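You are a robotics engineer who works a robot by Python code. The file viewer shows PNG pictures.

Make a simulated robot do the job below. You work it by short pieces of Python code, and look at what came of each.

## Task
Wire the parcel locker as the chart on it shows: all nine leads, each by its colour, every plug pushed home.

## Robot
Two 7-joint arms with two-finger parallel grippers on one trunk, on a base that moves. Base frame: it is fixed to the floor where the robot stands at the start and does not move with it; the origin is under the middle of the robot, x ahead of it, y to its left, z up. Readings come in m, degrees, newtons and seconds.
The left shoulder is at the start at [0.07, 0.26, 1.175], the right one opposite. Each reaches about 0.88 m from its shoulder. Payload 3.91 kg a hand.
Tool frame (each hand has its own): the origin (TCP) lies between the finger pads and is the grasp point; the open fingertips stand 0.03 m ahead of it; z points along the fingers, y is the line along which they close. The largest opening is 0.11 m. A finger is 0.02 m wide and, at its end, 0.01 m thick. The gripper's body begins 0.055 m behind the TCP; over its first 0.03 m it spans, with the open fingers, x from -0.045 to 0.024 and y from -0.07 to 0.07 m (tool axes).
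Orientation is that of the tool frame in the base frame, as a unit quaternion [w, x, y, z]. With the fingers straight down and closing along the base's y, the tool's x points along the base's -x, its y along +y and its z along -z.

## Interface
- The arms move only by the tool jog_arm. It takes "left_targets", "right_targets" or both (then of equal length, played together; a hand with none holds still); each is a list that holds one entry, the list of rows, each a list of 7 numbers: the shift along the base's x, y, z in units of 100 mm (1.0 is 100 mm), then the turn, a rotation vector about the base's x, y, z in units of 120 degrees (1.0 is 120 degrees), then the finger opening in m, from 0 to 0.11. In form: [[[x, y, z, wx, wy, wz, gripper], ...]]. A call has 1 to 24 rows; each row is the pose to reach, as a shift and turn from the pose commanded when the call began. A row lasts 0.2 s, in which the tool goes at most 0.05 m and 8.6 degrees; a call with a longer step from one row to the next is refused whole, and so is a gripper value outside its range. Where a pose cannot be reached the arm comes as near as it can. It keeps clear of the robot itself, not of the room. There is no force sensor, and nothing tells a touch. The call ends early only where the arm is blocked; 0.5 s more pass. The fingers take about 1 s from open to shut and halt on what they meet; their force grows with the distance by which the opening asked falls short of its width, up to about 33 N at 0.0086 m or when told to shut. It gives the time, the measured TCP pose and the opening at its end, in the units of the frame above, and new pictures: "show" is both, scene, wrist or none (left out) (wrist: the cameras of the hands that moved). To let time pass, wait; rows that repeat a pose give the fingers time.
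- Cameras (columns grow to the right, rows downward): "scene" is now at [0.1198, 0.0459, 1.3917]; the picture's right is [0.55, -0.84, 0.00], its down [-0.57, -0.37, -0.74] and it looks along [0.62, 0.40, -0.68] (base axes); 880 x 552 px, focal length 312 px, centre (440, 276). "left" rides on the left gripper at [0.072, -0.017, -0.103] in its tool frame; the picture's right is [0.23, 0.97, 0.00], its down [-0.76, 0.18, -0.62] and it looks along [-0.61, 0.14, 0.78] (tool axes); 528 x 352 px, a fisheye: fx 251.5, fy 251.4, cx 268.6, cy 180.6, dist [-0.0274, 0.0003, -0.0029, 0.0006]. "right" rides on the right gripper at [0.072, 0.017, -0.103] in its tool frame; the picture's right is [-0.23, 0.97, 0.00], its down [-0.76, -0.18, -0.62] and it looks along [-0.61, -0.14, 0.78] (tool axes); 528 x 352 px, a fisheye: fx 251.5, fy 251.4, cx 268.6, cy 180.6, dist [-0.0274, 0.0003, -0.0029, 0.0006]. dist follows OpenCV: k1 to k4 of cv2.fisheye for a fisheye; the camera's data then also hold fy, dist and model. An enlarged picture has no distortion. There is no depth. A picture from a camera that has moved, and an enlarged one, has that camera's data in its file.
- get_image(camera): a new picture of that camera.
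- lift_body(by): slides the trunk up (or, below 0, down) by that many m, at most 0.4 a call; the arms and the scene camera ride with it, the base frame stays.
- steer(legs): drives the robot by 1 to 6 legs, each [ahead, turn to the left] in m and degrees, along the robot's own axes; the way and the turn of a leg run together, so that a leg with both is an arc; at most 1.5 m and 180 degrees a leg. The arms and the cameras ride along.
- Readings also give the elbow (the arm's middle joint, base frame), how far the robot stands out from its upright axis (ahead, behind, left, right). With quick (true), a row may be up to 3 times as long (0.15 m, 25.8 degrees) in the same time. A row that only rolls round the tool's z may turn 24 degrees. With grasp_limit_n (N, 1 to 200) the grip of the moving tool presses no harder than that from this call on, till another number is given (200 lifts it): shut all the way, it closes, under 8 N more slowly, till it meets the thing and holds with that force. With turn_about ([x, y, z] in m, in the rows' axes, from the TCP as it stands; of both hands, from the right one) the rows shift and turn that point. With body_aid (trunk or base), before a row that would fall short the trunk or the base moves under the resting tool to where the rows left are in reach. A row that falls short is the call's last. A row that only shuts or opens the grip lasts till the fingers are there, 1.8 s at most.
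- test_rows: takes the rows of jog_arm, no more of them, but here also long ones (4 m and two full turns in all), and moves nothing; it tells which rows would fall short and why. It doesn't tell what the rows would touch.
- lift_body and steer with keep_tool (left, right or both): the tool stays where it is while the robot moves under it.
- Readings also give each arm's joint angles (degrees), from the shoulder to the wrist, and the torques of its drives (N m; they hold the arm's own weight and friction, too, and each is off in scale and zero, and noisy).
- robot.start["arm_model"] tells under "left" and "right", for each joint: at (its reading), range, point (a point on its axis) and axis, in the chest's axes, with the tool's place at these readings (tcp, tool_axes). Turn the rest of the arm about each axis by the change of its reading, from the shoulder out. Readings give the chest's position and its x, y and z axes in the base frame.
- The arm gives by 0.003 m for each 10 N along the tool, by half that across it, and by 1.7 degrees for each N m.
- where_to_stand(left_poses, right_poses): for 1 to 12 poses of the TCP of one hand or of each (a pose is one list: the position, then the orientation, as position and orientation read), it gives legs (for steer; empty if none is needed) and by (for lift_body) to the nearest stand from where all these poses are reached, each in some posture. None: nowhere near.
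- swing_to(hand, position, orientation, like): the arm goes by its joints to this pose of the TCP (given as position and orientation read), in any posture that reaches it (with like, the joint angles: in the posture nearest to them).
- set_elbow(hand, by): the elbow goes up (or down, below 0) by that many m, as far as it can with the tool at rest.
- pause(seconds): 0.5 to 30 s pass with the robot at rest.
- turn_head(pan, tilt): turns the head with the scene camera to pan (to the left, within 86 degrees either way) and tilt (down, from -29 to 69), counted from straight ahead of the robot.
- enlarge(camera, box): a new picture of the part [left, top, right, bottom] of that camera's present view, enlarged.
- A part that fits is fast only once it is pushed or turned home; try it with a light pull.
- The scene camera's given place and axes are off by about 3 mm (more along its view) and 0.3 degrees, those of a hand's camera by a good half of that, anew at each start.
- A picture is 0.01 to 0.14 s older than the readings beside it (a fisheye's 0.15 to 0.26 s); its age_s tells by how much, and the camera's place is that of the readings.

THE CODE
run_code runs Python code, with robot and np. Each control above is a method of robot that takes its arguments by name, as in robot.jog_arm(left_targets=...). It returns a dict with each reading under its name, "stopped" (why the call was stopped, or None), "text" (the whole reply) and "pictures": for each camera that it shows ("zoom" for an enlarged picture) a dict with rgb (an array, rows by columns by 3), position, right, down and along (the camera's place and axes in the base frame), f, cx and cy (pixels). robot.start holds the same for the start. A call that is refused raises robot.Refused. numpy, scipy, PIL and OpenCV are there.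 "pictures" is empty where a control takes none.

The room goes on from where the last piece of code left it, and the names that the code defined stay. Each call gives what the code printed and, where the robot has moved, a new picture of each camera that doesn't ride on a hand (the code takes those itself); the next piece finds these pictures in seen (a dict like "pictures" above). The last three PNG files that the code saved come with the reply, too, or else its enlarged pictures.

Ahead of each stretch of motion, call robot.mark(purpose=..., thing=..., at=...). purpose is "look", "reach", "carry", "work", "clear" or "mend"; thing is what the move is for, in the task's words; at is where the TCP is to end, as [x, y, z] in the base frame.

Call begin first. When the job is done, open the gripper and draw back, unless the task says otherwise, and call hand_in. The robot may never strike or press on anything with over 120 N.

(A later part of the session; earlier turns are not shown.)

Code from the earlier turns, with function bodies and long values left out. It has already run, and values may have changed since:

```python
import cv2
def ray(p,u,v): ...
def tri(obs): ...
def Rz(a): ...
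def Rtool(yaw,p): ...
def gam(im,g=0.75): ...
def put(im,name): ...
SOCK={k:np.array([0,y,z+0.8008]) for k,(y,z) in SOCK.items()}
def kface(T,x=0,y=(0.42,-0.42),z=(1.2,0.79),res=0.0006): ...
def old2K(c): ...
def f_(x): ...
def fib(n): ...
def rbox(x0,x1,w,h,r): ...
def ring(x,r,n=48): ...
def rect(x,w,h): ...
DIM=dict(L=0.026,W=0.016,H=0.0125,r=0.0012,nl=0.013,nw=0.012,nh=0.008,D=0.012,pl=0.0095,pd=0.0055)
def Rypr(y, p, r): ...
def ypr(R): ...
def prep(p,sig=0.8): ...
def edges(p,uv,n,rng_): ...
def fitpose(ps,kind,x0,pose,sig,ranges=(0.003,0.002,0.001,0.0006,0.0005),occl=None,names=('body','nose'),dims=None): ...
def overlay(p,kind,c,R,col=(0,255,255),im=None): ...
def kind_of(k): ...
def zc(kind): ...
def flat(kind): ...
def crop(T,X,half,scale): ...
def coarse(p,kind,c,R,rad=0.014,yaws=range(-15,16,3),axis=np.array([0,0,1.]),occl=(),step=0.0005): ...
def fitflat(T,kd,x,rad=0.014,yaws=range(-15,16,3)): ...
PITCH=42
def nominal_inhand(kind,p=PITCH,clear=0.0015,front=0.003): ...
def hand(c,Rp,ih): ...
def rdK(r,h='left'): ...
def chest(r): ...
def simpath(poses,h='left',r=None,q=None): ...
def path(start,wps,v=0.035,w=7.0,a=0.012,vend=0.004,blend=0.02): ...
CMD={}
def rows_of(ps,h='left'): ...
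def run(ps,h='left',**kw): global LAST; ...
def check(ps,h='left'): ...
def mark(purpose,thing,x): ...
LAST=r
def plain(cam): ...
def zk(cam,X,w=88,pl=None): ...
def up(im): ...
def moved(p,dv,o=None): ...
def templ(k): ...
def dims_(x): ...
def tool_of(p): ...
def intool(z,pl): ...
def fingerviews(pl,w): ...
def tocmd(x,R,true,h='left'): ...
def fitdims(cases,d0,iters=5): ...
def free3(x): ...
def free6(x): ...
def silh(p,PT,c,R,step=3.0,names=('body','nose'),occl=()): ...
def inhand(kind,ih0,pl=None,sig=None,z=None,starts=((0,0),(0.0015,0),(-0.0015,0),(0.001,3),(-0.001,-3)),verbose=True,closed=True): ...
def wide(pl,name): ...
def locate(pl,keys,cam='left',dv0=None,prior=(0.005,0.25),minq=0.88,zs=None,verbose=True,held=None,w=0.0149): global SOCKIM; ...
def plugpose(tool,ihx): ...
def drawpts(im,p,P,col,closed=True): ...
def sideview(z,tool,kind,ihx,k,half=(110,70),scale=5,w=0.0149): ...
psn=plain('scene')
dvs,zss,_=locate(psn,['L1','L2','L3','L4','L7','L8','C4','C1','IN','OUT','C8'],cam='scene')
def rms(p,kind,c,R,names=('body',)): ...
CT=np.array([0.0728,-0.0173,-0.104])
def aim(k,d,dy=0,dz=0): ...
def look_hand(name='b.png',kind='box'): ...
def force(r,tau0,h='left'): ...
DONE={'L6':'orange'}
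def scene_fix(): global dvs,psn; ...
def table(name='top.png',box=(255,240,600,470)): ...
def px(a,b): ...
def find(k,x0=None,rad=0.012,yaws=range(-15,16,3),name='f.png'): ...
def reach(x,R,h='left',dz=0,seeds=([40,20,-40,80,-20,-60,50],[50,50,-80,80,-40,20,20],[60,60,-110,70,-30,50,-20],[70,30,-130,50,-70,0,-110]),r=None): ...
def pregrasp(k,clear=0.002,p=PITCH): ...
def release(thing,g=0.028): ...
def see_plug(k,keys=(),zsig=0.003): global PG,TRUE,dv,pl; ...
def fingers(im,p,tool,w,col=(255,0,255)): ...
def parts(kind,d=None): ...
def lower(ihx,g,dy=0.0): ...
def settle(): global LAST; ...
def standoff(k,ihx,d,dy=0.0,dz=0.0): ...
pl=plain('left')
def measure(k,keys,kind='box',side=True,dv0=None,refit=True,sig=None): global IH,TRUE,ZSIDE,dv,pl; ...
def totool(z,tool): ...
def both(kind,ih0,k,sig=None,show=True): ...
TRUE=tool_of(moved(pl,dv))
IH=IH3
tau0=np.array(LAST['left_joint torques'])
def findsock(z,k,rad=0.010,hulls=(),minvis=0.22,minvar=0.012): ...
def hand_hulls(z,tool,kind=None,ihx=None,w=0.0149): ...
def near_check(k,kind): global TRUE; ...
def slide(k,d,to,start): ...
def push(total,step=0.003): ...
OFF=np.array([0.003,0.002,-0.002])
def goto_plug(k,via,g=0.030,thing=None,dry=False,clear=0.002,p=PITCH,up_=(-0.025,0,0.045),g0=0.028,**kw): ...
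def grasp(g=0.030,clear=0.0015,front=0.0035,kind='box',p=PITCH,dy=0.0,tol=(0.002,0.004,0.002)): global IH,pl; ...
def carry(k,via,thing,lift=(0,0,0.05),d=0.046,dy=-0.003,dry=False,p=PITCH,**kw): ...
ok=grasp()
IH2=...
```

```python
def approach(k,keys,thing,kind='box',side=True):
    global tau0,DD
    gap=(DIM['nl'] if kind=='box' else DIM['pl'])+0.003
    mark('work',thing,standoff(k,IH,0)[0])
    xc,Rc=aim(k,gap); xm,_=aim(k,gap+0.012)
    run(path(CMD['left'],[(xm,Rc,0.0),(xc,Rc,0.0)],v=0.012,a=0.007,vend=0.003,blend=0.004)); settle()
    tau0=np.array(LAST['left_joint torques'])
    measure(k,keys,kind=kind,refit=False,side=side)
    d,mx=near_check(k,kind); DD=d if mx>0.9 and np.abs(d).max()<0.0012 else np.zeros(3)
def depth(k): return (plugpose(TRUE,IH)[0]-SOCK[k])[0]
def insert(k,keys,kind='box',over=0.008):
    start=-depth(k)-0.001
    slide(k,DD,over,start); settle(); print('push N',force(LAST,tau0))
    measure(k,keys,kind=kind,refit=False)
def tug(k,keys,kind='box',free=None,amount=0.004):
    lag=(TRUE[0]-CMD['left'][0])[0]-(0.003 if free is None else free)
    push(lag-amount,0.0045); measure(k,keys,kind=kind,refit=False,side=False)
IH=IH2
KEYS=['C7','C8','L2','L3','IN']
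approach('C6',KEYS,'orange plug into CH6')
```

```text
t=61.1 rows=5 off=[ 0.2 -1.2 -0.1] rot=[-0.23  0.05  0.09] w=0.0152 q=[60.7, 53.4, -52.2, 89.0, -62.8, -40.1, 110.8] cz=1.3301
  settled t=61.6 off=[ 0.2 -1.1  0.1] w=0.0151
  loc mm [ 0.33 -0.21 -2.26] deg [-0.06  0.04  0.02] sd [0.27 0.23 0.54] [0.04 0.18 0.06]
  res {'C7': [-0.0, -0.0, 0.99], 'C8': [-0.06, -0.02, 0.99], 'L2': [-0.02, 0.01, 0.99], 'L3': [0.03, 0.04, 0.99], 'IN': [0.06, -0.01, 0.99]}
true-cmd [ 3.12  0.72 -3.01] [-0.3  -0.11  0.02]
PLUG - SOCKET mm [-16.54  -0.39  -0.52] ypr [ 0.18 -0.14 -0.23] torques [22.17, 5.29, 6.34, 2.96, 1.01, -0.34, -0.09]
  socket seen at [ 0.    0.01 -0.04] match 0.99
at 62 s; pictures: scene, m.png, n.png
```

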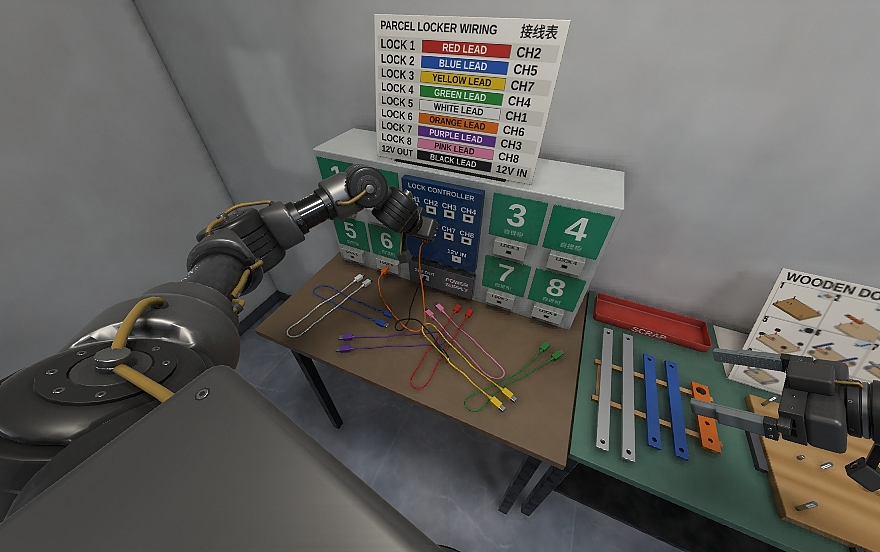

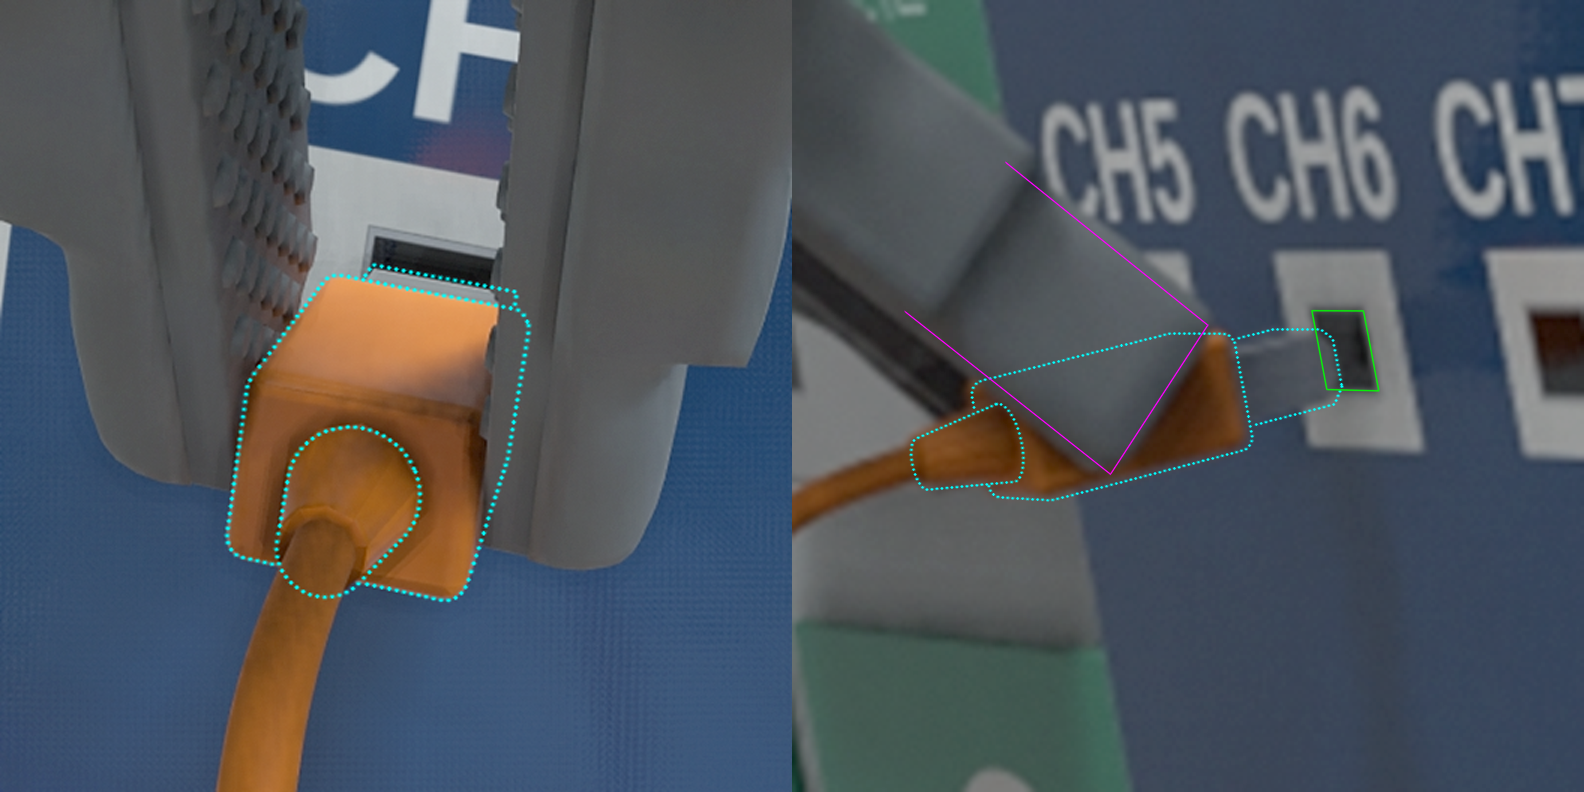

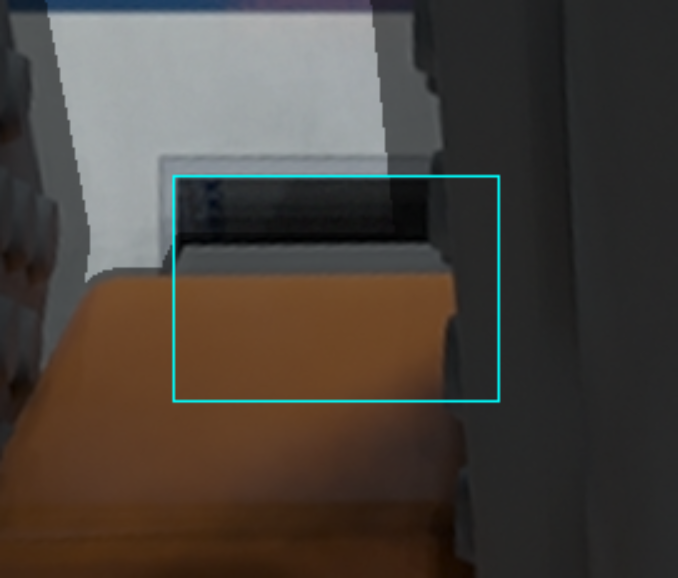

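```python
FREE=(TRUE[0]-CMD['left'][0])[0]
insert('C6',KEYS,over=0.0085)
if depth('C6')>-0.0006:
    tug('C6',KEYS,free=FREE); DONE['C6']='orange'; TT=table()
```

```text
t=63.7 rows=9 off=[-7.1  0.3 -0.4] rot=[ 0.05  0.67 -0.29] w=0.0151 q=[62.3, 51.0, -52.6, 82.7, -61.5, -38.8, 105.9] cz=1.3292
  settled t=64.2 off=[-7.   0.2 -0.4] w=0.0151
push N [10.4  1.9  2. ]
  loc mm [ 1.14  0.53 -2.8 ] deg [-0.01  0.03 -0.02] sd [0.26 0.2  0.45] [0.04 0.17 0.06]
  res {'C7': [-0.0, -0.0, 0.99], 'C8': [-0.04, 0.01, 0.99], 'L2': [-0.02, 0.02, 0.99], 'L3': [0.05, 0.06, 0.99], 'IN': [0.06, -0.02, 0.99]}
true-cmd [-4.14  1.07 -2.57] [-0.01  0.62 -0.26]
PLUG - SOCKET mm [0.94 0.33 0.01] ypr [-0.28 -0.72  0.29] torques [29.54, 4.99, 8.27, 1.62, 2.95, -1.48, -0.01]
t=65.2 rows=3 off=[ 2.9 -0.4 -1. ] rot=[-0.   -0.46  0.21] w=0.0151 q=[61.3, 52.0, -52.2, 85.4, -60.7, -40.0, 107.0] cz=1.3283
  settled t=65.7 off=[ 2.9 -0.3 -1. ] w=0.0151
push N [-4.7 -0.6  0.3]
  loc mm [ 1.96  0.09 -2.35] deg [-0.07 -0.02  0.03] sd [0.26 0.2  0.46] [0.04 0.17 0.06]
  res {'C7': [-0.0, -0.0, 0.99], 'C8': [-0.01, 0.02, 0.99], 'L2': [-0.03, 0.04, 0.99], 'L3': [0.03, 0.06, 0.99], 'IN': [0.04, -0.05, 0.99]}
true-cmd [ 6.62  1.   -3.27] [-0.14 -0.43  0.03]
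PLUG - SOCKET mm [ 0.87  0.36 -0.12] ypr [0.01 0.33 0.16] torques [21.0, 5.71, 5.52, 3.71, 0.34, 0.05, -0.05]
at 66 s; pictures: scene, m.png, top.png
```

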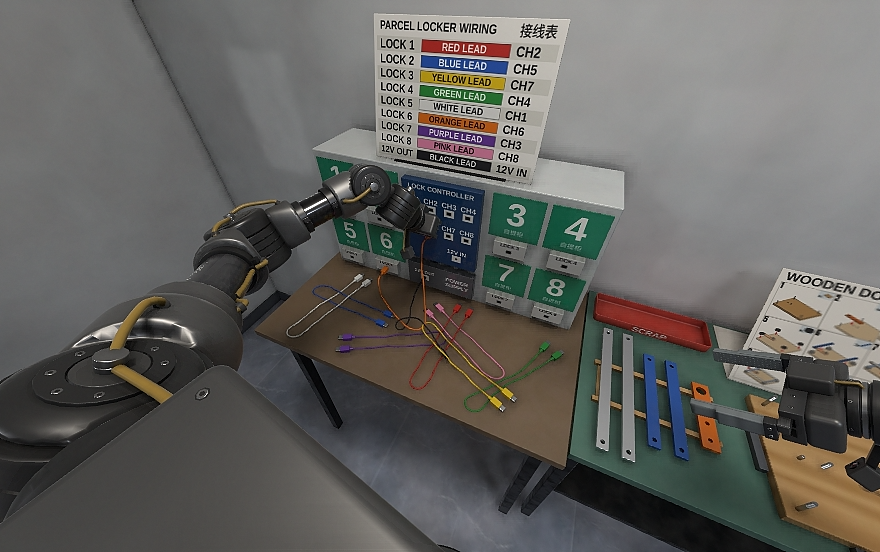

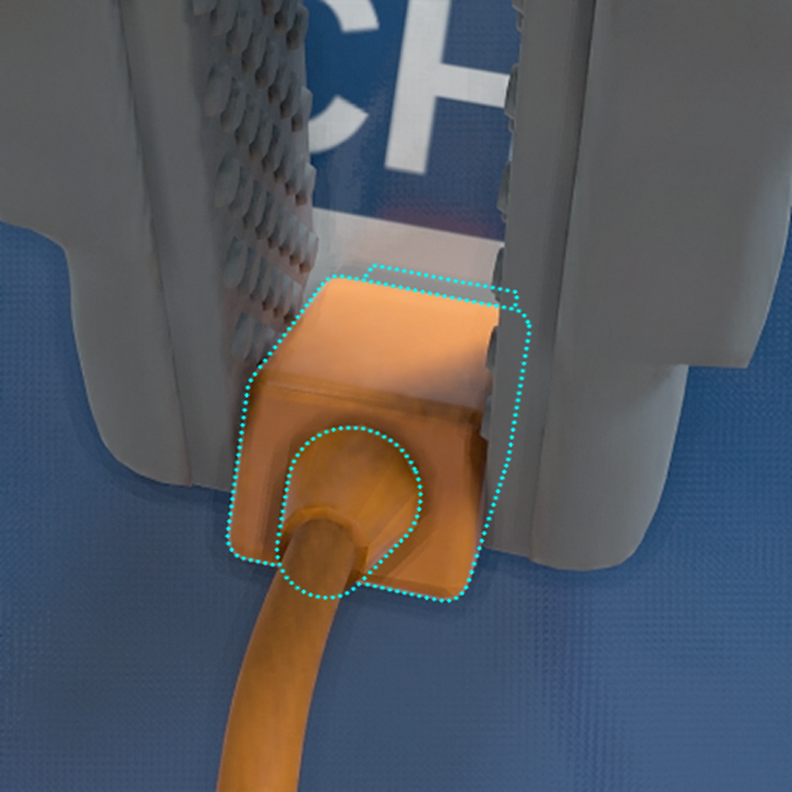

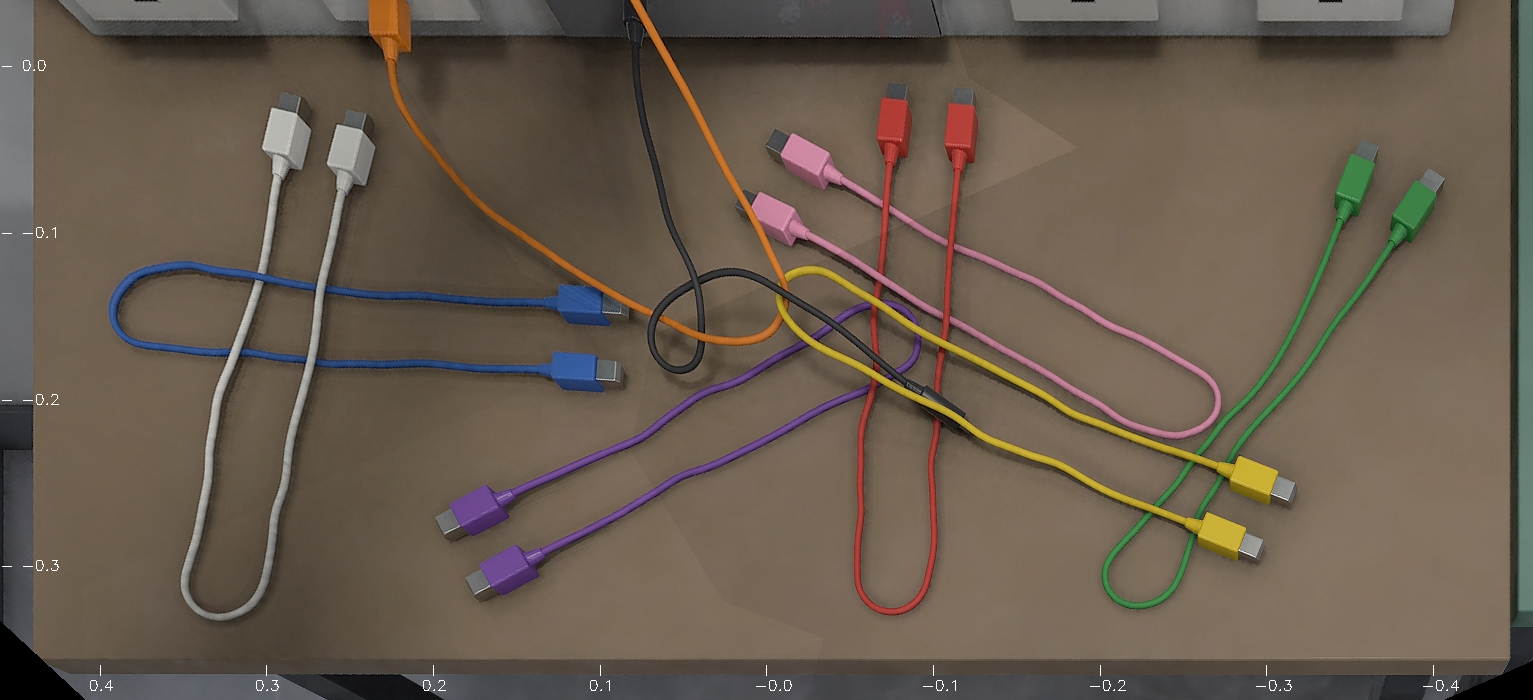

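```python
z1=zk('scene',np.array([-0.15,-0.02,0.82]),110,psn); put(gam(z1['rgb']),'a.png')
pr=plain('right'); z2=zk('right',np.array([-0.15,0.0,0.83]),80,pr); put(cv2.resize(up(gam(z2['rgb'])),None,fx=1.8,fy=1.8,interpolation=cv2.INTER_CUBIC),'b.png')
wide(plain('left'),'c.png')
```

```text
at 66 s; pictures: a.png, b.png, c.png
```

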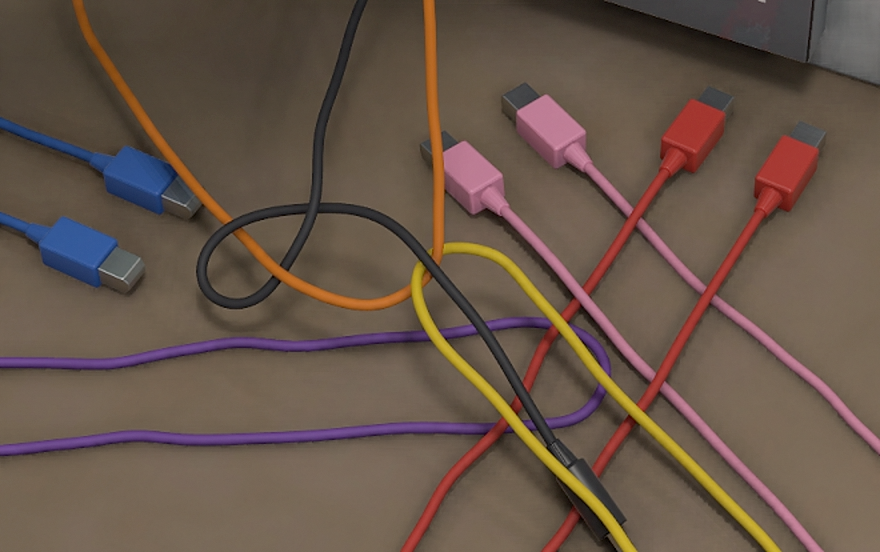

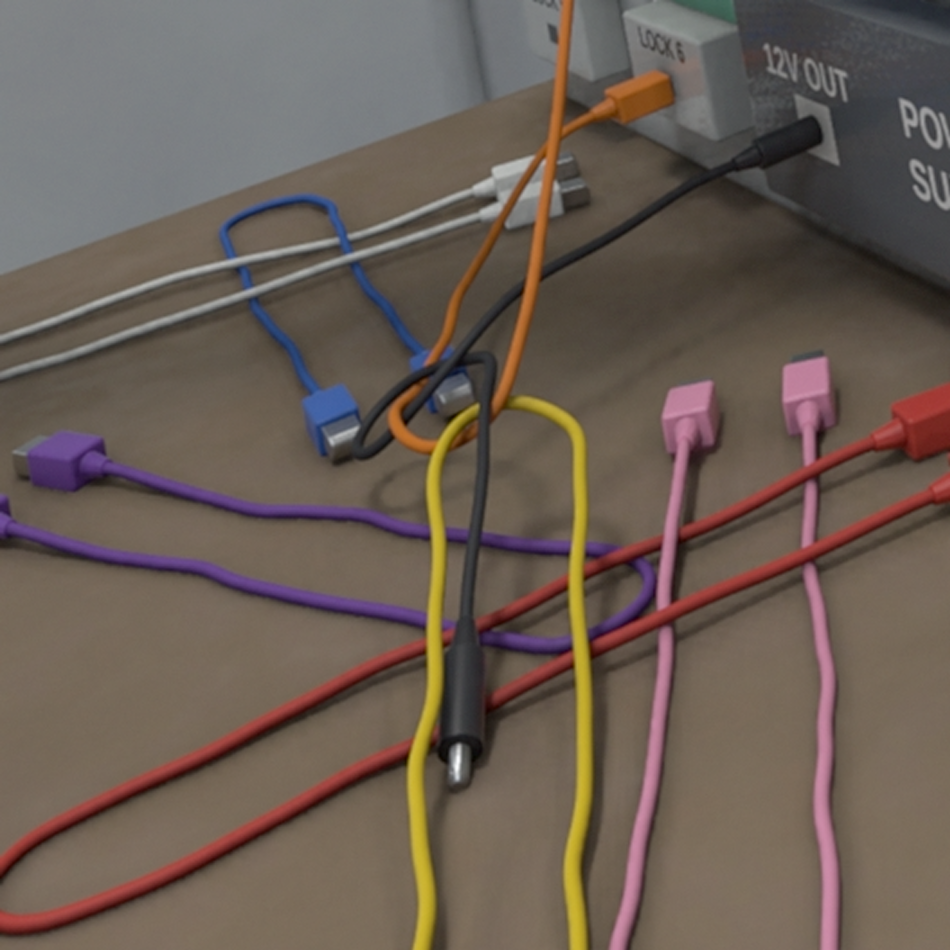

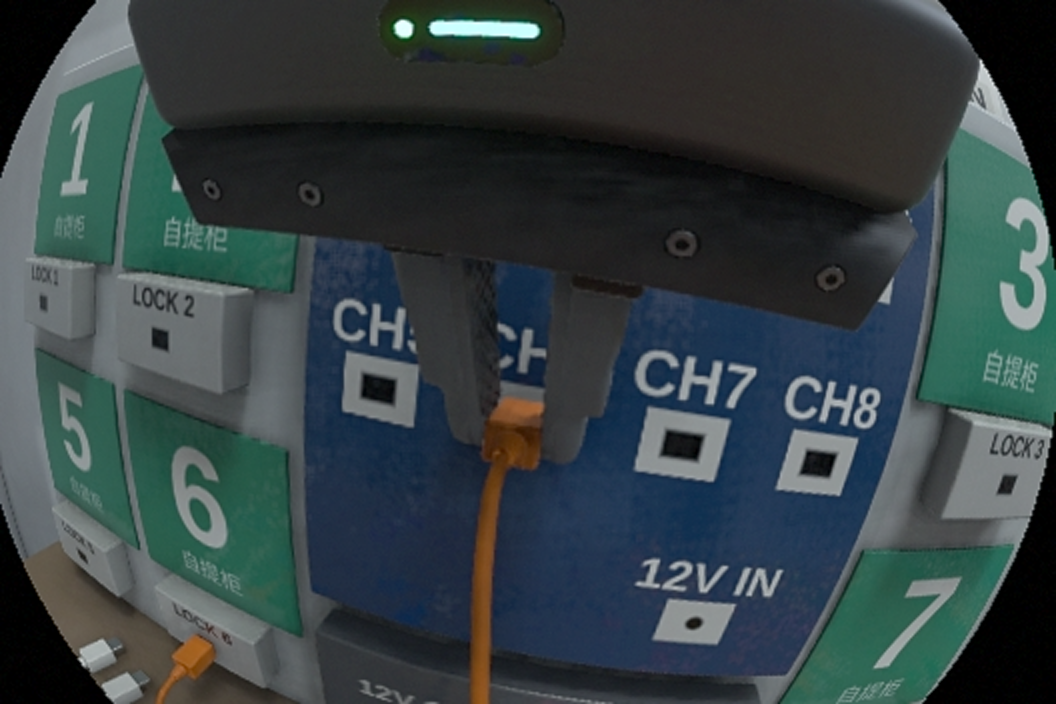

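```python
dvr,_,_=locate(pr,['L4','L8','C4','L3','IN','L7','C1'],cam='right',verbose=False)
za=moved(z1,dvs); zb=moved(z2,dvr)
def dens(P,n=12):
    P=np.array(P,float); t=np.linspace(0,len(P)-1,(len(P)-1)*n+1); return np.c_[np.interp(t,np.arange(len(P)),P[:,0]),np.interp(t,np.arange(len(P)),P[:,1])]
def unup(P,s=1.8,n=528): return n-np.array(P,float)/s
def stereo(za,A,zb,B):
    rb=[ray(zb,*b) for b in dens(B)]; out=[]
    for a in A:
        o,d=ray(za,*a); best=None
        for o2,d2 in rb:
            n=np.cross(d,d2); e=abs((o2-o)@n)/np.linalg.norm(n)
            if best is None or e<best[0]: best=(e,o+d*(np.cross(o2-o,d2)@n)/(n@n))
        out.append(np.r_[best[1],best[0]])
    return np.array(out)
print('yellow leg 2\n',stereo(za,[(418,280),(440,340),(500,408),(550,460),(590,495),(625,540)],zb,unup([(470,410),(436,460),(437,560),(436,640),(430,720),(416,770),(420,860),(427,930)])))
print('yellow leg 1\n',stereo(za,[(455,247),(500,260),(560,325),(620,400),(700,475),(765,545)],zb,unup([(500,400),(560,413),(578,450),(577,600),(586,700),(585,790),(574,870),(578,940)])))
print('orange\n',stereo(za,[(430,20),(436,150),(438,240),(410,297),(365,305)],zb,unup([(566,10),(550,170),(528,310),(505,400),(470,438),(430,446),(398,430),(398,405)])))
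print('black tip',tri([(za,617,540),(zb,*unup([(459,785)])[0])]),'boot end',tri([(za,553,443),(zb,*unup([(466,618)])[0])]))
z3=moved(zk('scene',np.array([-0.21,-0.11,0.81]),80,psn),dvs); put(gam(z3['rgb'],0.65),'a.png')
z4=moved(zk('right',np.array([-0.21,-0.11,0.81]),50,pr),dvr); put(cv2.resize(up(gam(z4['rgb'],0.65)),None,fx=1.5,fy=1.5,interpolation=cv2.INTER_CUBIC),'b.png')
```

```text
yellow leg 2
 [[-0.1712 -0.0238  0.8441  0.0006]
 [-0.1873 -0.0399  0.8378  0.    ]
 [-0.1983 -0.0677  0.828   0.0004]
 [-0.2071 -0.0904  0.8222  0.0004]
 [-0.2134 -0.1078  0.8206  0.0004]
 [-0.2219 -0.1242  0.816   0.0002]]
yellow leg 1
 [[-0.1487 -0.0274  0.8386  0.0001]
 [-0.1531 -0.0473  0.8463  0.0001]
 [-0.1561 -0.0718  0.8256  0.0005]
 [-0.1702 -0.101   0.8152  0.0002]
 [-0.1839 -0.1366  0.8093  0.0004]
 [-0.1975 -0.1658  0.8041  0.    ]]
orange
 [[-0.118  -0.0054  0.9174  0.0018]
 [-0.1396 -0.0168  0.8768  0.0014]
 [-0.1561 -0.0246  0.8495  0.001 ]
 [-0.1747 -0.0221  0.8377  0.0002]
 [-0.1852 -0.0098  0.8392  0.0001]]
black tip (array([-0.2134, -0.1179,  0.7971]), [0.0014100996622049044, 0.0014100996622048627]) boot end (array([-0.1981, -0.0877,  0.8194]), [0.0004418672603381408, 0.0004418672603381086])
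at 66 s; pictures: a.png, b.png
```

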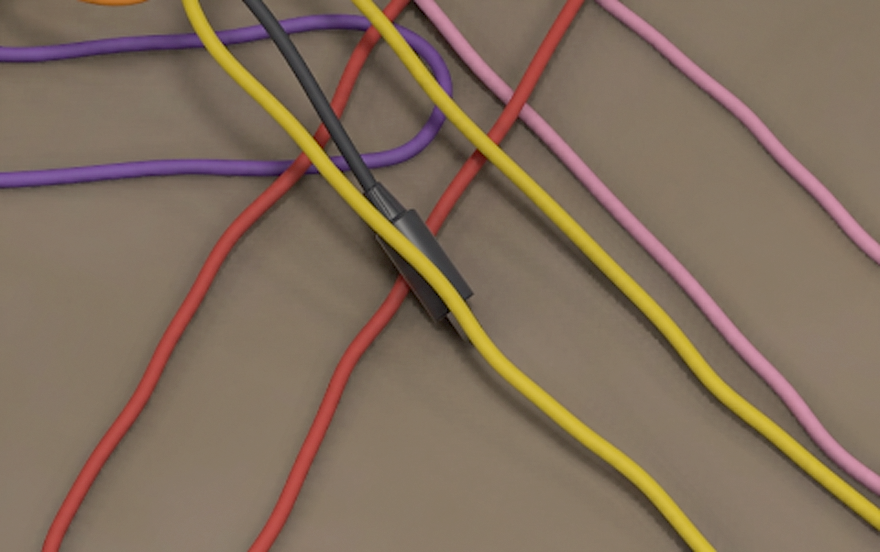

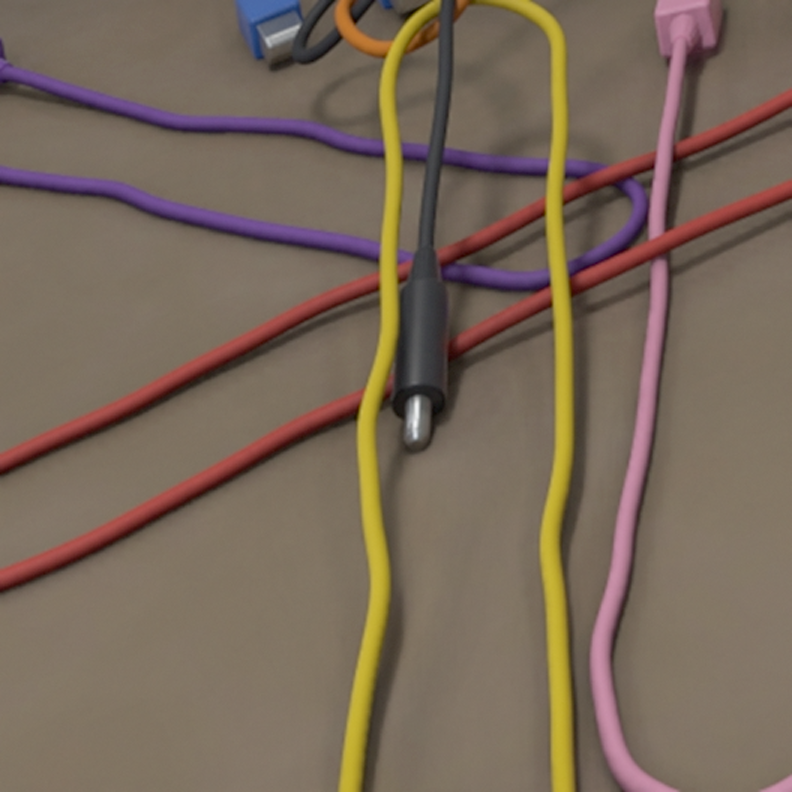

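```python
DIM['D']=0.0117
best=None
for pt in (-15,-22,-28):
    for dz in (0.806,0.808):
        x0=[-0.2125,-0.114,dz,-118,pt,0]
        x,q,sd=fitpose([z3,z4],'round',x0,free6,[0.005,0.005,0.005,8,8,0.01],ranges=(0.003,0.002,0.001,0.0006,0.0005),names=('body','nose','boot')); print(x,round(q,2))
        if best is None or q>best[0]: best=(q,x)
x=best[1]; B1=free6(x)
put(np.hstack([cv2.resize(overlay(crop([z3],B1[0]+B1[1]@[-0.012,0,0],100,3.5),'round',*B1),(700,700)),cv2.resize(up(overlay(crop([z4],B1[0]+B1[1]@[-0.012,0,0],110,3),'round',*B1)),(700,700))]),'a.png')
Y2=stereo(za,[(418,280),(440,340),(470,375),(500,408),(525,435),(550,460),(570,478),(590,495),(625,540)],zb,unup([(470,410),(436,460),(437,560),(436,640),(430,720),(416,770),(420,860),(427,930)]))[:,:3]
print('yellow 2 in plug frame mm\n',((Y2-B1[0])@B1[1]*1000).round(1))
BK=stereo(za,[(432,262),(460,300),(490,345),(520,390),(545,430)],zb,unup([(490,380),(486,420),(480,500),(472,570),(466,618)])); print(BK); print(((BK[:,:3]-B1[0])@B1[1]*1000).round(1))
```

```text
[  -0.2131   -0.1164    0.8041 -117.2578  -21.6967   -0.    ] 0.7
[  -0.2109   -0.1133    0.8044 -115.9033  -23.4623   -0.    ] 0.62
[  -0.2124   -0.1162    0.8028 -116.2216  -24.424    -0.    ] 0.8
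[  -0.2106   -0.1126    0.8047 -115.4573  -25.4428   -0.    ] 0.6
[  -0.2112   -0.1138    0.804  -115.6641  -24.3005   -0.    ] 0.68
[  -0.2105   -0.1124    0.8047 -115.1718  -26.2974   -0.    ] 0.61
yellow 2 in plug frame mm
 [[-109.1   -3.8   -4.2]
 [ -86.9  -11.2   -1. ]
 [ -70.9  -10.1    0.5]
 [ -55.6   -8.8    2.3]
 [ -43.2   -7.4    3.3]
 [ -31.2   -6.6    7.1]
 [ -22.4   -5.4    9.5]
 [ -13.8   -4.5   13.3]
 [   5.    -4.9   16.7]]
[[-0.164  -0.0259  0.8469  0.    ]
 [-0.1716 -0.0403  0.8419  0.0006]
 [-0.1792 -0.0552  0.8333  0.0005]
 [-0.1881 -0.0707  0.827   0.0001]
 [-0.1956 -0.0834  0.8204  0.0002]]
[[-111.4    3.5   -2.2]
 [ -94.5    3.1   -0.1]
 [ -75.7    2.9   -0.9]
 [ -56.9    1.7    0.7]
 [ -40.8    0.7    0.8]]
at 66 s; pictures: a.png
```

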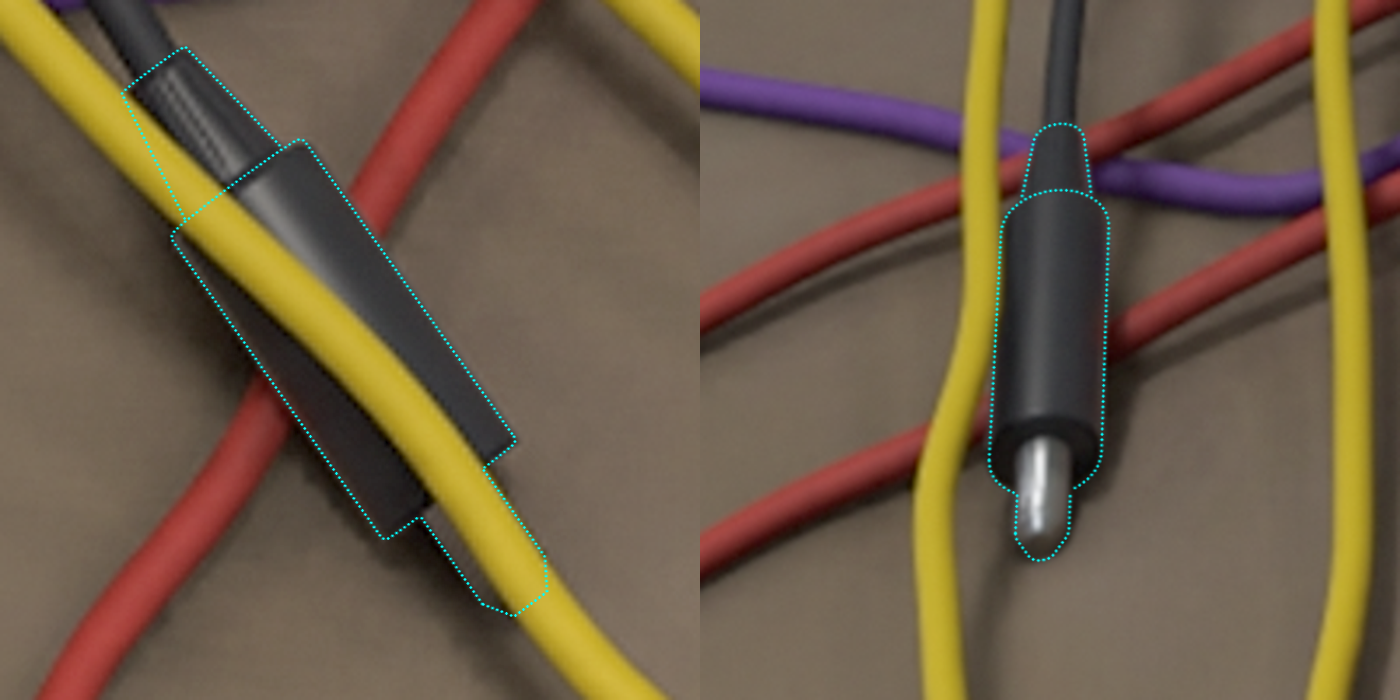

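```python
B1=(np.array([-0.2125,-0.116,0.8045]),Rypr(-116,-21,0))
ihr=nominal_inhand('round',p=44,clear=-0.001,front=0.0045)
xg,Rg=hand(*B1,ihr); Ry=Rz(-116)
def tipcorners(x,R,w=0.0): return np.array([x+R@[a,0,0.03] for a in (0.01,-0.01)])
print('final tip corners',tipcorners(xg,Rg),'cam',xg+Rg@CT)
xp=xg+Ry@[0.020,0.006,0.034]-OFF; print('pre tip corners',tipcorners(xp+OFF,Rg))
x0,R0_,_=CMD['left']
wps=[(x0+[-0.03,0,0.04],R0_,0.028),(np.array([-0.19,-0.04,1.07]),Rtool(-55,35),0.012),(xp+[0,0.0,0.07],Rg,0.001),(xp,Rg,0.001)]
ps=path((x0,R0_,0.028),wps,blend=0.03,v=0.04,w=8.0); check(ps)
for x,R,g in ps: print(x,'cam',(x+R@CT).round(3))
```

```text
final tip corners [[-0.2037 -0.0979  0.8049]
 [-0.2118 -0.1145  0.8127]] cam [-0.171   0.0087  0.9037]
pre tip corners [[-0.2071 -0.1186  0.8389]
 [-0.2151 -0.1351  0.8467]]
rows 22 max err 0.0001 min margin 20 end q [  75.   38. -108.   75.  -53.   17.   22.]
every row is in reach
[-0.0414  0.0255  1.076 ] cam [-0.165  0.009  1.105]
[-0.0532  0.0254  1.0914] cam [-0.177  0.009  1.12 ]
[-0.0704  0.0227  1.1059] cam [-0.195  0.011  1.135]
[-0.0883  0.014   1.1025] cam [-0.212  0.018  1.134]
[-0.1058  0.0047  1.097 ] cam [-0.228  0.025  1.13 ]
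[-0.1233 -0.0046  1.0914] cam [-0.241  0.032  1.127]
[-0.1408 -0.0139  1.0858] cam [-0.252  0.038  1.123]
[-0.1583 -0.0232  1.0802] cam [-0.261  0.042  1.12 ]
[-0.1757 -0.0324  1.0745] cam [-0.268  0.046  1.116]
[-0.1893 -0.0419  1.0662] cam [-0.27   0.048  1.11 ]
[-0.1928 -0.0516  1.051 ] cam [-0.261  0.047  1.098]
[-0.1952 -0.0614  1.0351] cam [-0.249  0.044  1.085]
[-0.1976 -0.0712  1.0191] cam [-0.237  0.039  1.072]
[-0.1999 -0.0811  1.0031] cam [-0.225  0.032  1.059]
[-0.2023 -0.0909  0.9871] cam [-0.212  0.023  1.046]
[-0.2047 -0.1007  0.9711] cam [-0.199  0.011  1.033]
[-0.2071 -0.1104  0.9551] cam [-0.187 -0.002  1.02 ]
[-0.2087 -0.1174  0.9347] cam [-0.178 -0.012  1.002]
[-0.209  -0.1183  0.9085] cam [-0.177 -0.014  0.976]
[-0.209  -0.1183  0.8883] cam [-0.177 -0.014  0.956]
[-0.209  -0.1183  0.8763] cam [-0.177 -0.014  0.944]
[-0.209  -0.1183  0.8724] cam [-0.177 -0.014  0.94 ]
at 66 s; pictures: scene
```

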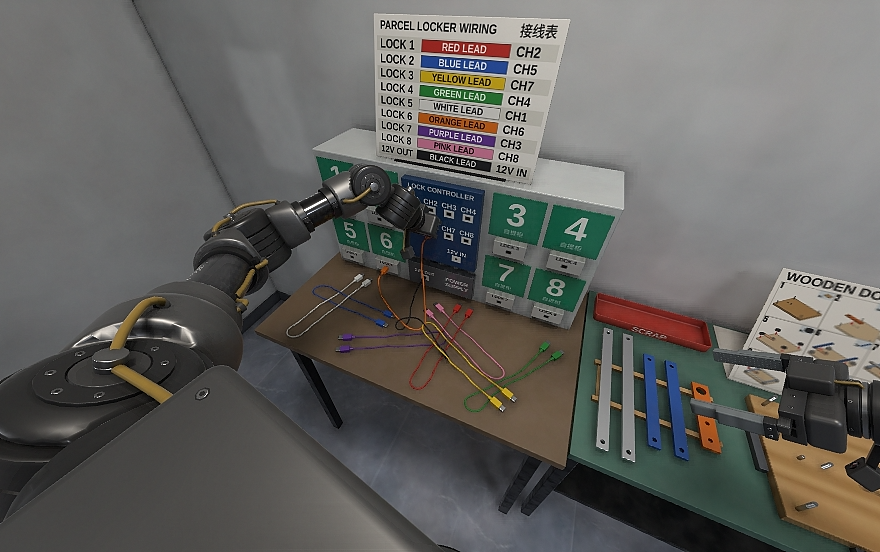

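```python
release('orange lead at CH6')
mark('reach','black lead',xg); run(ps); settle()
pl=plain('left'); TRUE=tool_of(pl); wide(pl,'a.png')
zg=zk('left',B1[0]+B1[1]@[-0.010,0,0],100,pl)
c,R=coarse(zg,'round',*B1,0.008,range(-6,7,3))
x,q,sd=fitpose([zg],'round',[*c,*ypr(R)[:2],0],free6,[0.005,0.005,0.002,5,3,0.01],ranges=(0.002,0.001,0.0005,0.0004),names=('body','nose')); print(x,q,sd)
put(cv2.resize(up(overlay(zg,'round',*free6(x))),None,fx=1.6,fy=1.6),'b.png'); PG=free6(x)
```

```text
t=66.5 rows=1 off=[ 0.2  0.5 -0.4] rot=[-0.25  0.03  0.35] w=0.0281 q=[61.4, 52.0, -52.1, 85.3, -61.4, -39.6, 107.4] cz=1.3293
t=71.2 rows=22 off=[ 1.1 -1.  -0.7] rot=[0.05 0.11 0.32] w=0.0 q=[65.7, 38.2, -87.1, 70.5, -66.5, 8.8, 13.3] cz=1.3279
  settled t=71.7 off=[ 1.1 -1.4 -0.5] w=0.0
[  -0.2149   -0.1156    0.8059 -117.6932  -25.9479   -0.    ] 0.6574074074074074 [0.0003 0.0007 0.0009 0.3807 0.7109 0.01  ]
at 72 s; pictures: scene, a.png, b.png
```

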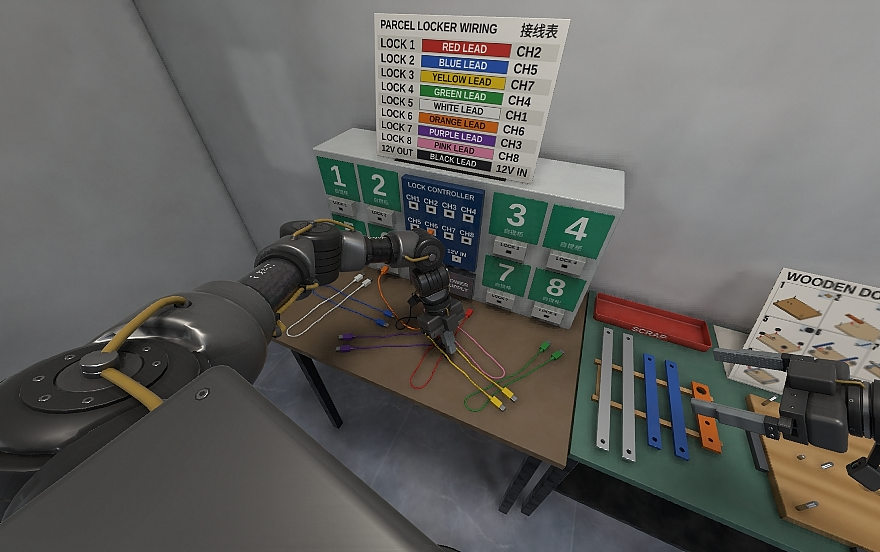

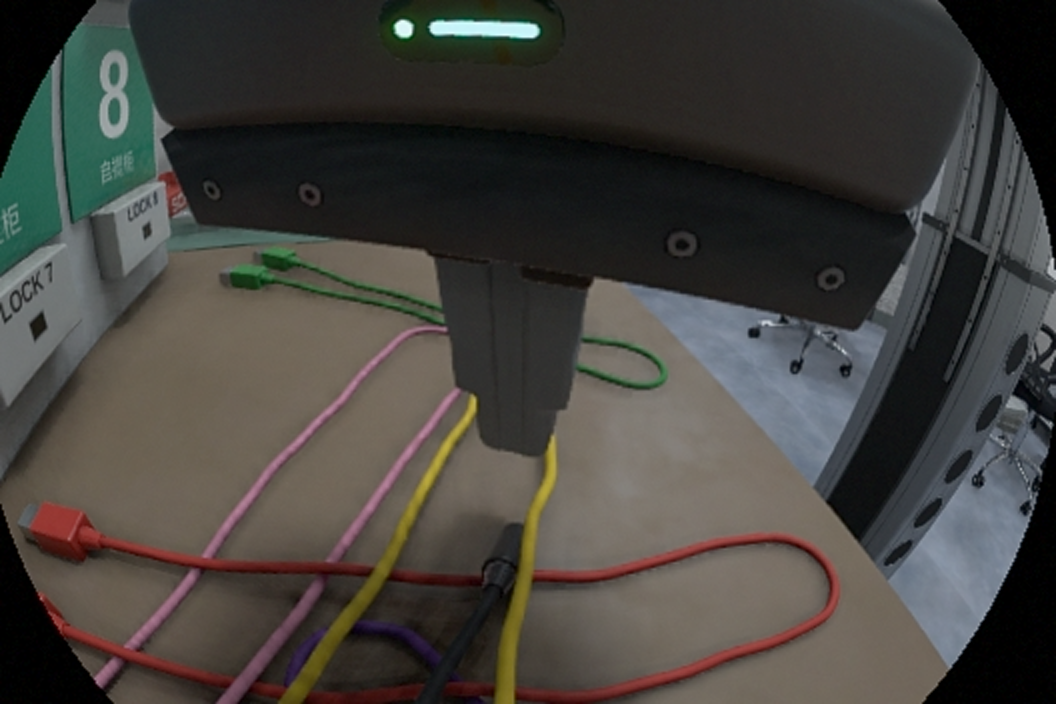

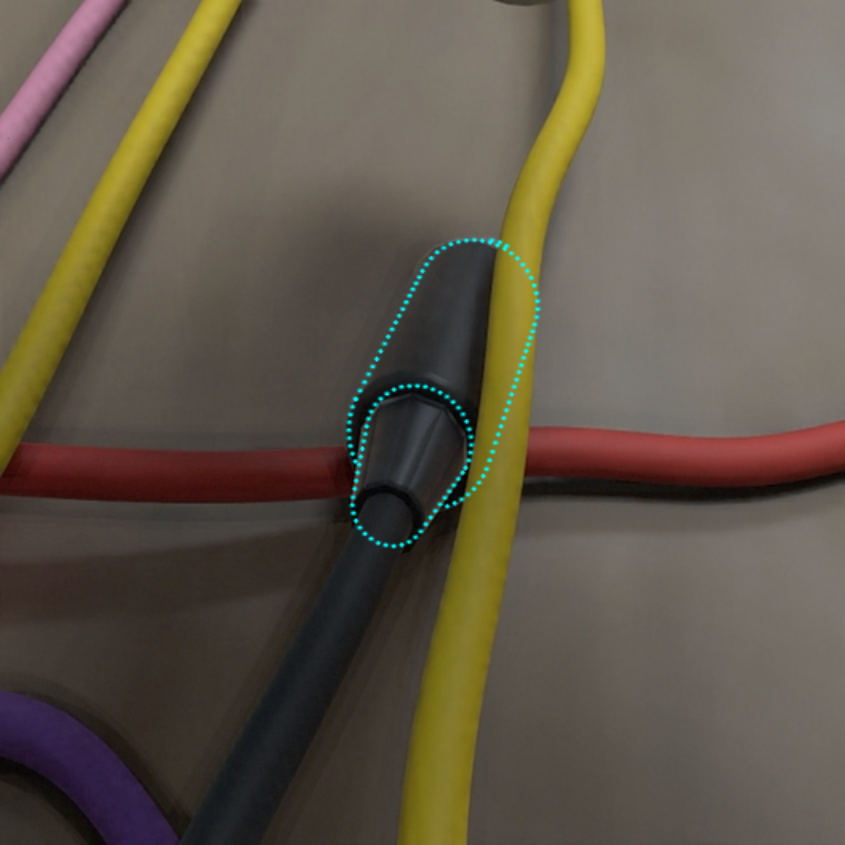

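```python
PG=(np.array([-0.2146,-0.1156,0.8060]),Rypr(-117,-23,0)); Ry=Rz(-117)
ihr=nominal_inhand('round',p=45,clear=-0.001,front=0.0045)
xg,Rg=hand(*PG,ihr); xg,Rg=tocmd(xg,Rg,TRUE)
wps=[(xg+Ry@[0.026,0.012,0.016],Rg,0.0005),(xg+Ry@[0.026,0.012,0.003],Rg,0.0005)]
ps=path(CMD['left'],wps,v=0.012,a=0.007,vend=0.004,blend=0.004)
ps+=[(xg+Ry@[0.026,0.012*(1-t),0.003],Rg,0.022*t) for t in (0.25,0.5,0.75,1.0)]
ps+=[(xg+Ry@[a,0,0.003],Rg,0.022) for a in (0.025,0.019,0.012,0.006,0.003)]
run(ps); settle()
pl=plain('left'); TRUE=tool_of(pl); wide(pl,'a.png')
ih1,z,im=inhand('round',(ihr[0]+ihr[1]@(PG[1].T@Ry@[-0.003,0,-0.003]),ihr[1]),pl,closed=False,sig=(0.002,0.003,0.003,4,4,0.01)); put(im,'b.png')
```

```text
t=74.7 rows=13 off=[ 0.4 -0.2  1.1] rot=[-0.05  0.21 -0.18] w=0.0226 q=[64.4, 37.0, -89.4, 63.6, -64.9, 10.4, 6.5] cz=1.3279
  settled t=75.2 off=[ 0.4 -0.5  1.2] w=0.0226
  in hand: d mm [-1.99  0.12 -1.83] ypr [ 1.53 -1.95  0.  ] q 0.98 sd [0.78 0.09 0.21] [0.22 0.43 0.01] others [0.99, 0.99, 0.98, 0.98, 0.86]
at 75 s; pictures: scene, a.png, b.png
```

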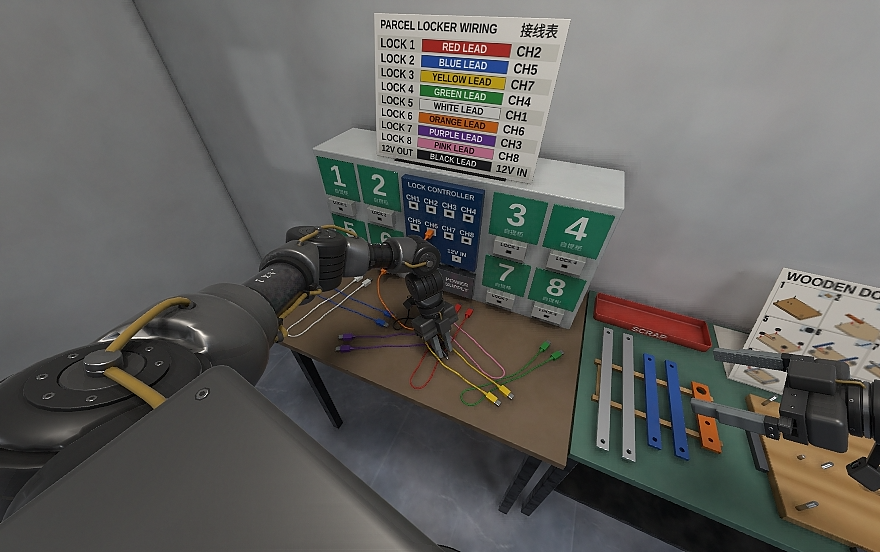

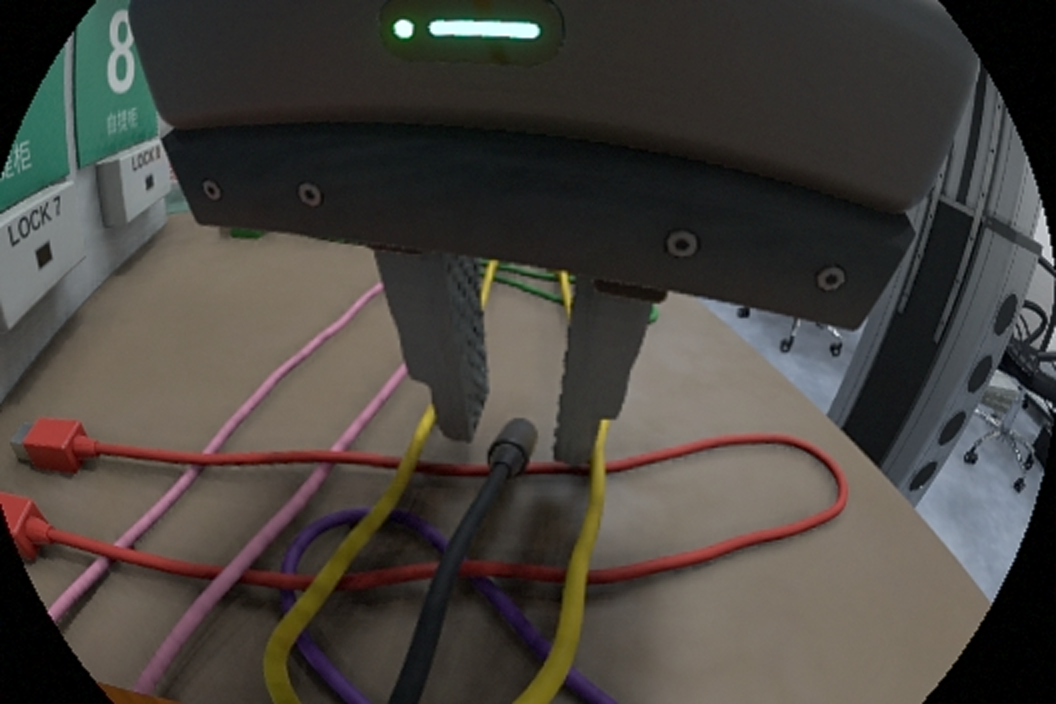

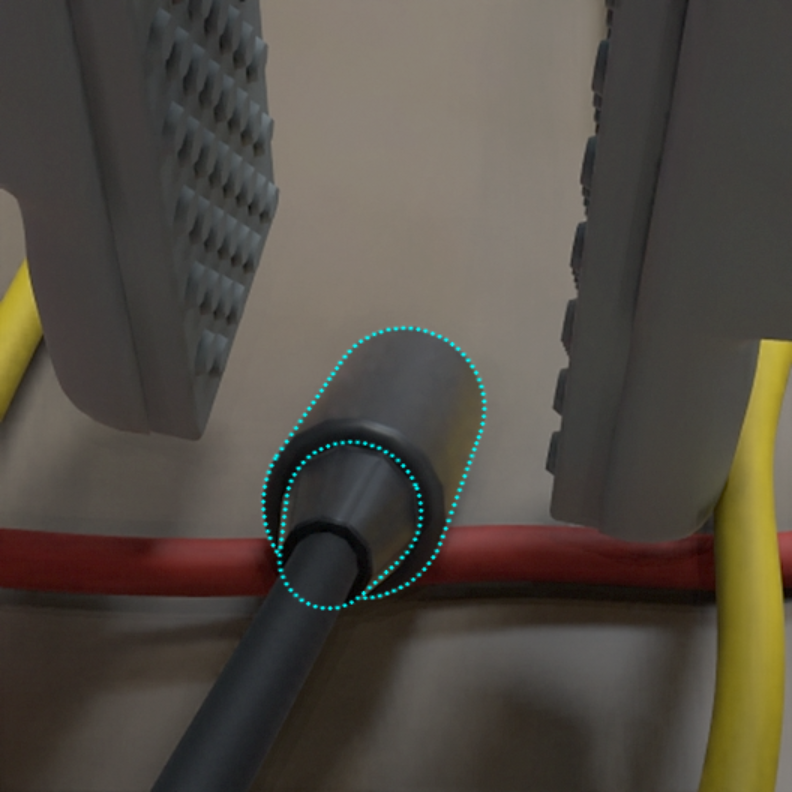

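```python
PG=plugpose(TRUE,ih1); PG=(PG[0],Rypr(*ypr(PG[1])[:2],0)); print(PG[0],ypr(PG[1]))
ihr=nominal_inhand('round',p=46,clear=-0.0005,front=0.0045)
lower(ihr,0.018); settle()
pl=plain('left'); ih1,z,im=inhand('round',ihr,pl,closed=False,sig=(0.002,0.003,0.003,4,4,0.01),starts=((0,0),(0.0015,0),(-0.0015,0)))
d=ihr[1].T@(ih1[0]-ihr[0])
if (np.abs(d)<[0.002,0.003,0.002]).all():
    x0,R0_,_=CMD['left']; run([(x0,R0_,0.0)]); settle()
    pl=plain('left'); IH,z,im2=inhand('round',(ihr[0]+ihr[1]@[d[0],-0.0003,d[2]],ihr[1]),pl,sig=(0.0006,0.001,0.002,2,3,0.01)); im=np.hstack([im,im2])
put(im,'h.png')
```

```text
[-0.2128 -0.1129  0.806 ] [-115.8741  -24.8795    0.    ]
move mm [ 1.6  4.3 -2.9] [ 0.8 -0.6  1.6]
t=76.3 rows=2 off=[ 0.9 -1.3  0.6] rot=[ 0.17  0.21 -0.05] w=0.0179 q=[64.0, 37.4, -89.0, 64.1, -64.3, 8.8, 8.0] cz=1.3279
  settled t=76.9 off=[ 0.8 -1.4  0.6] w=0.0179
  in hand: d mm [-0.29 -1.02  0.5 ] ypr [-0.85 -0.24  0.  ] q 0.99 sd [0.8  0.09 0.18] [0.24 0.42 0.01] others [0.96, 0.96, 0.96]
t=77.5 rows=1 off=[0.3 0.6 0.2] rot=[ 0.17  0.21 -0.05] w=0.0105 q=[63.9, 37.6, -89.0, 64.5, -64.3, 8.7, 8.1] cz=1.3279
  settled t=78.0 off=[0.3 0.6 0.1] w=0.0105
  in hand: d mm [ 0.23 -0.06  0.09] ypr [ 1.03  0.61 -0.  ] q 0.87 sd [0.58 0.16 0.19] [0.38 0.45 0.01] others [0.87, 0.85, 0.85, 0.85, 0.85]
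at 78 s; pictures: scene, h.png
```

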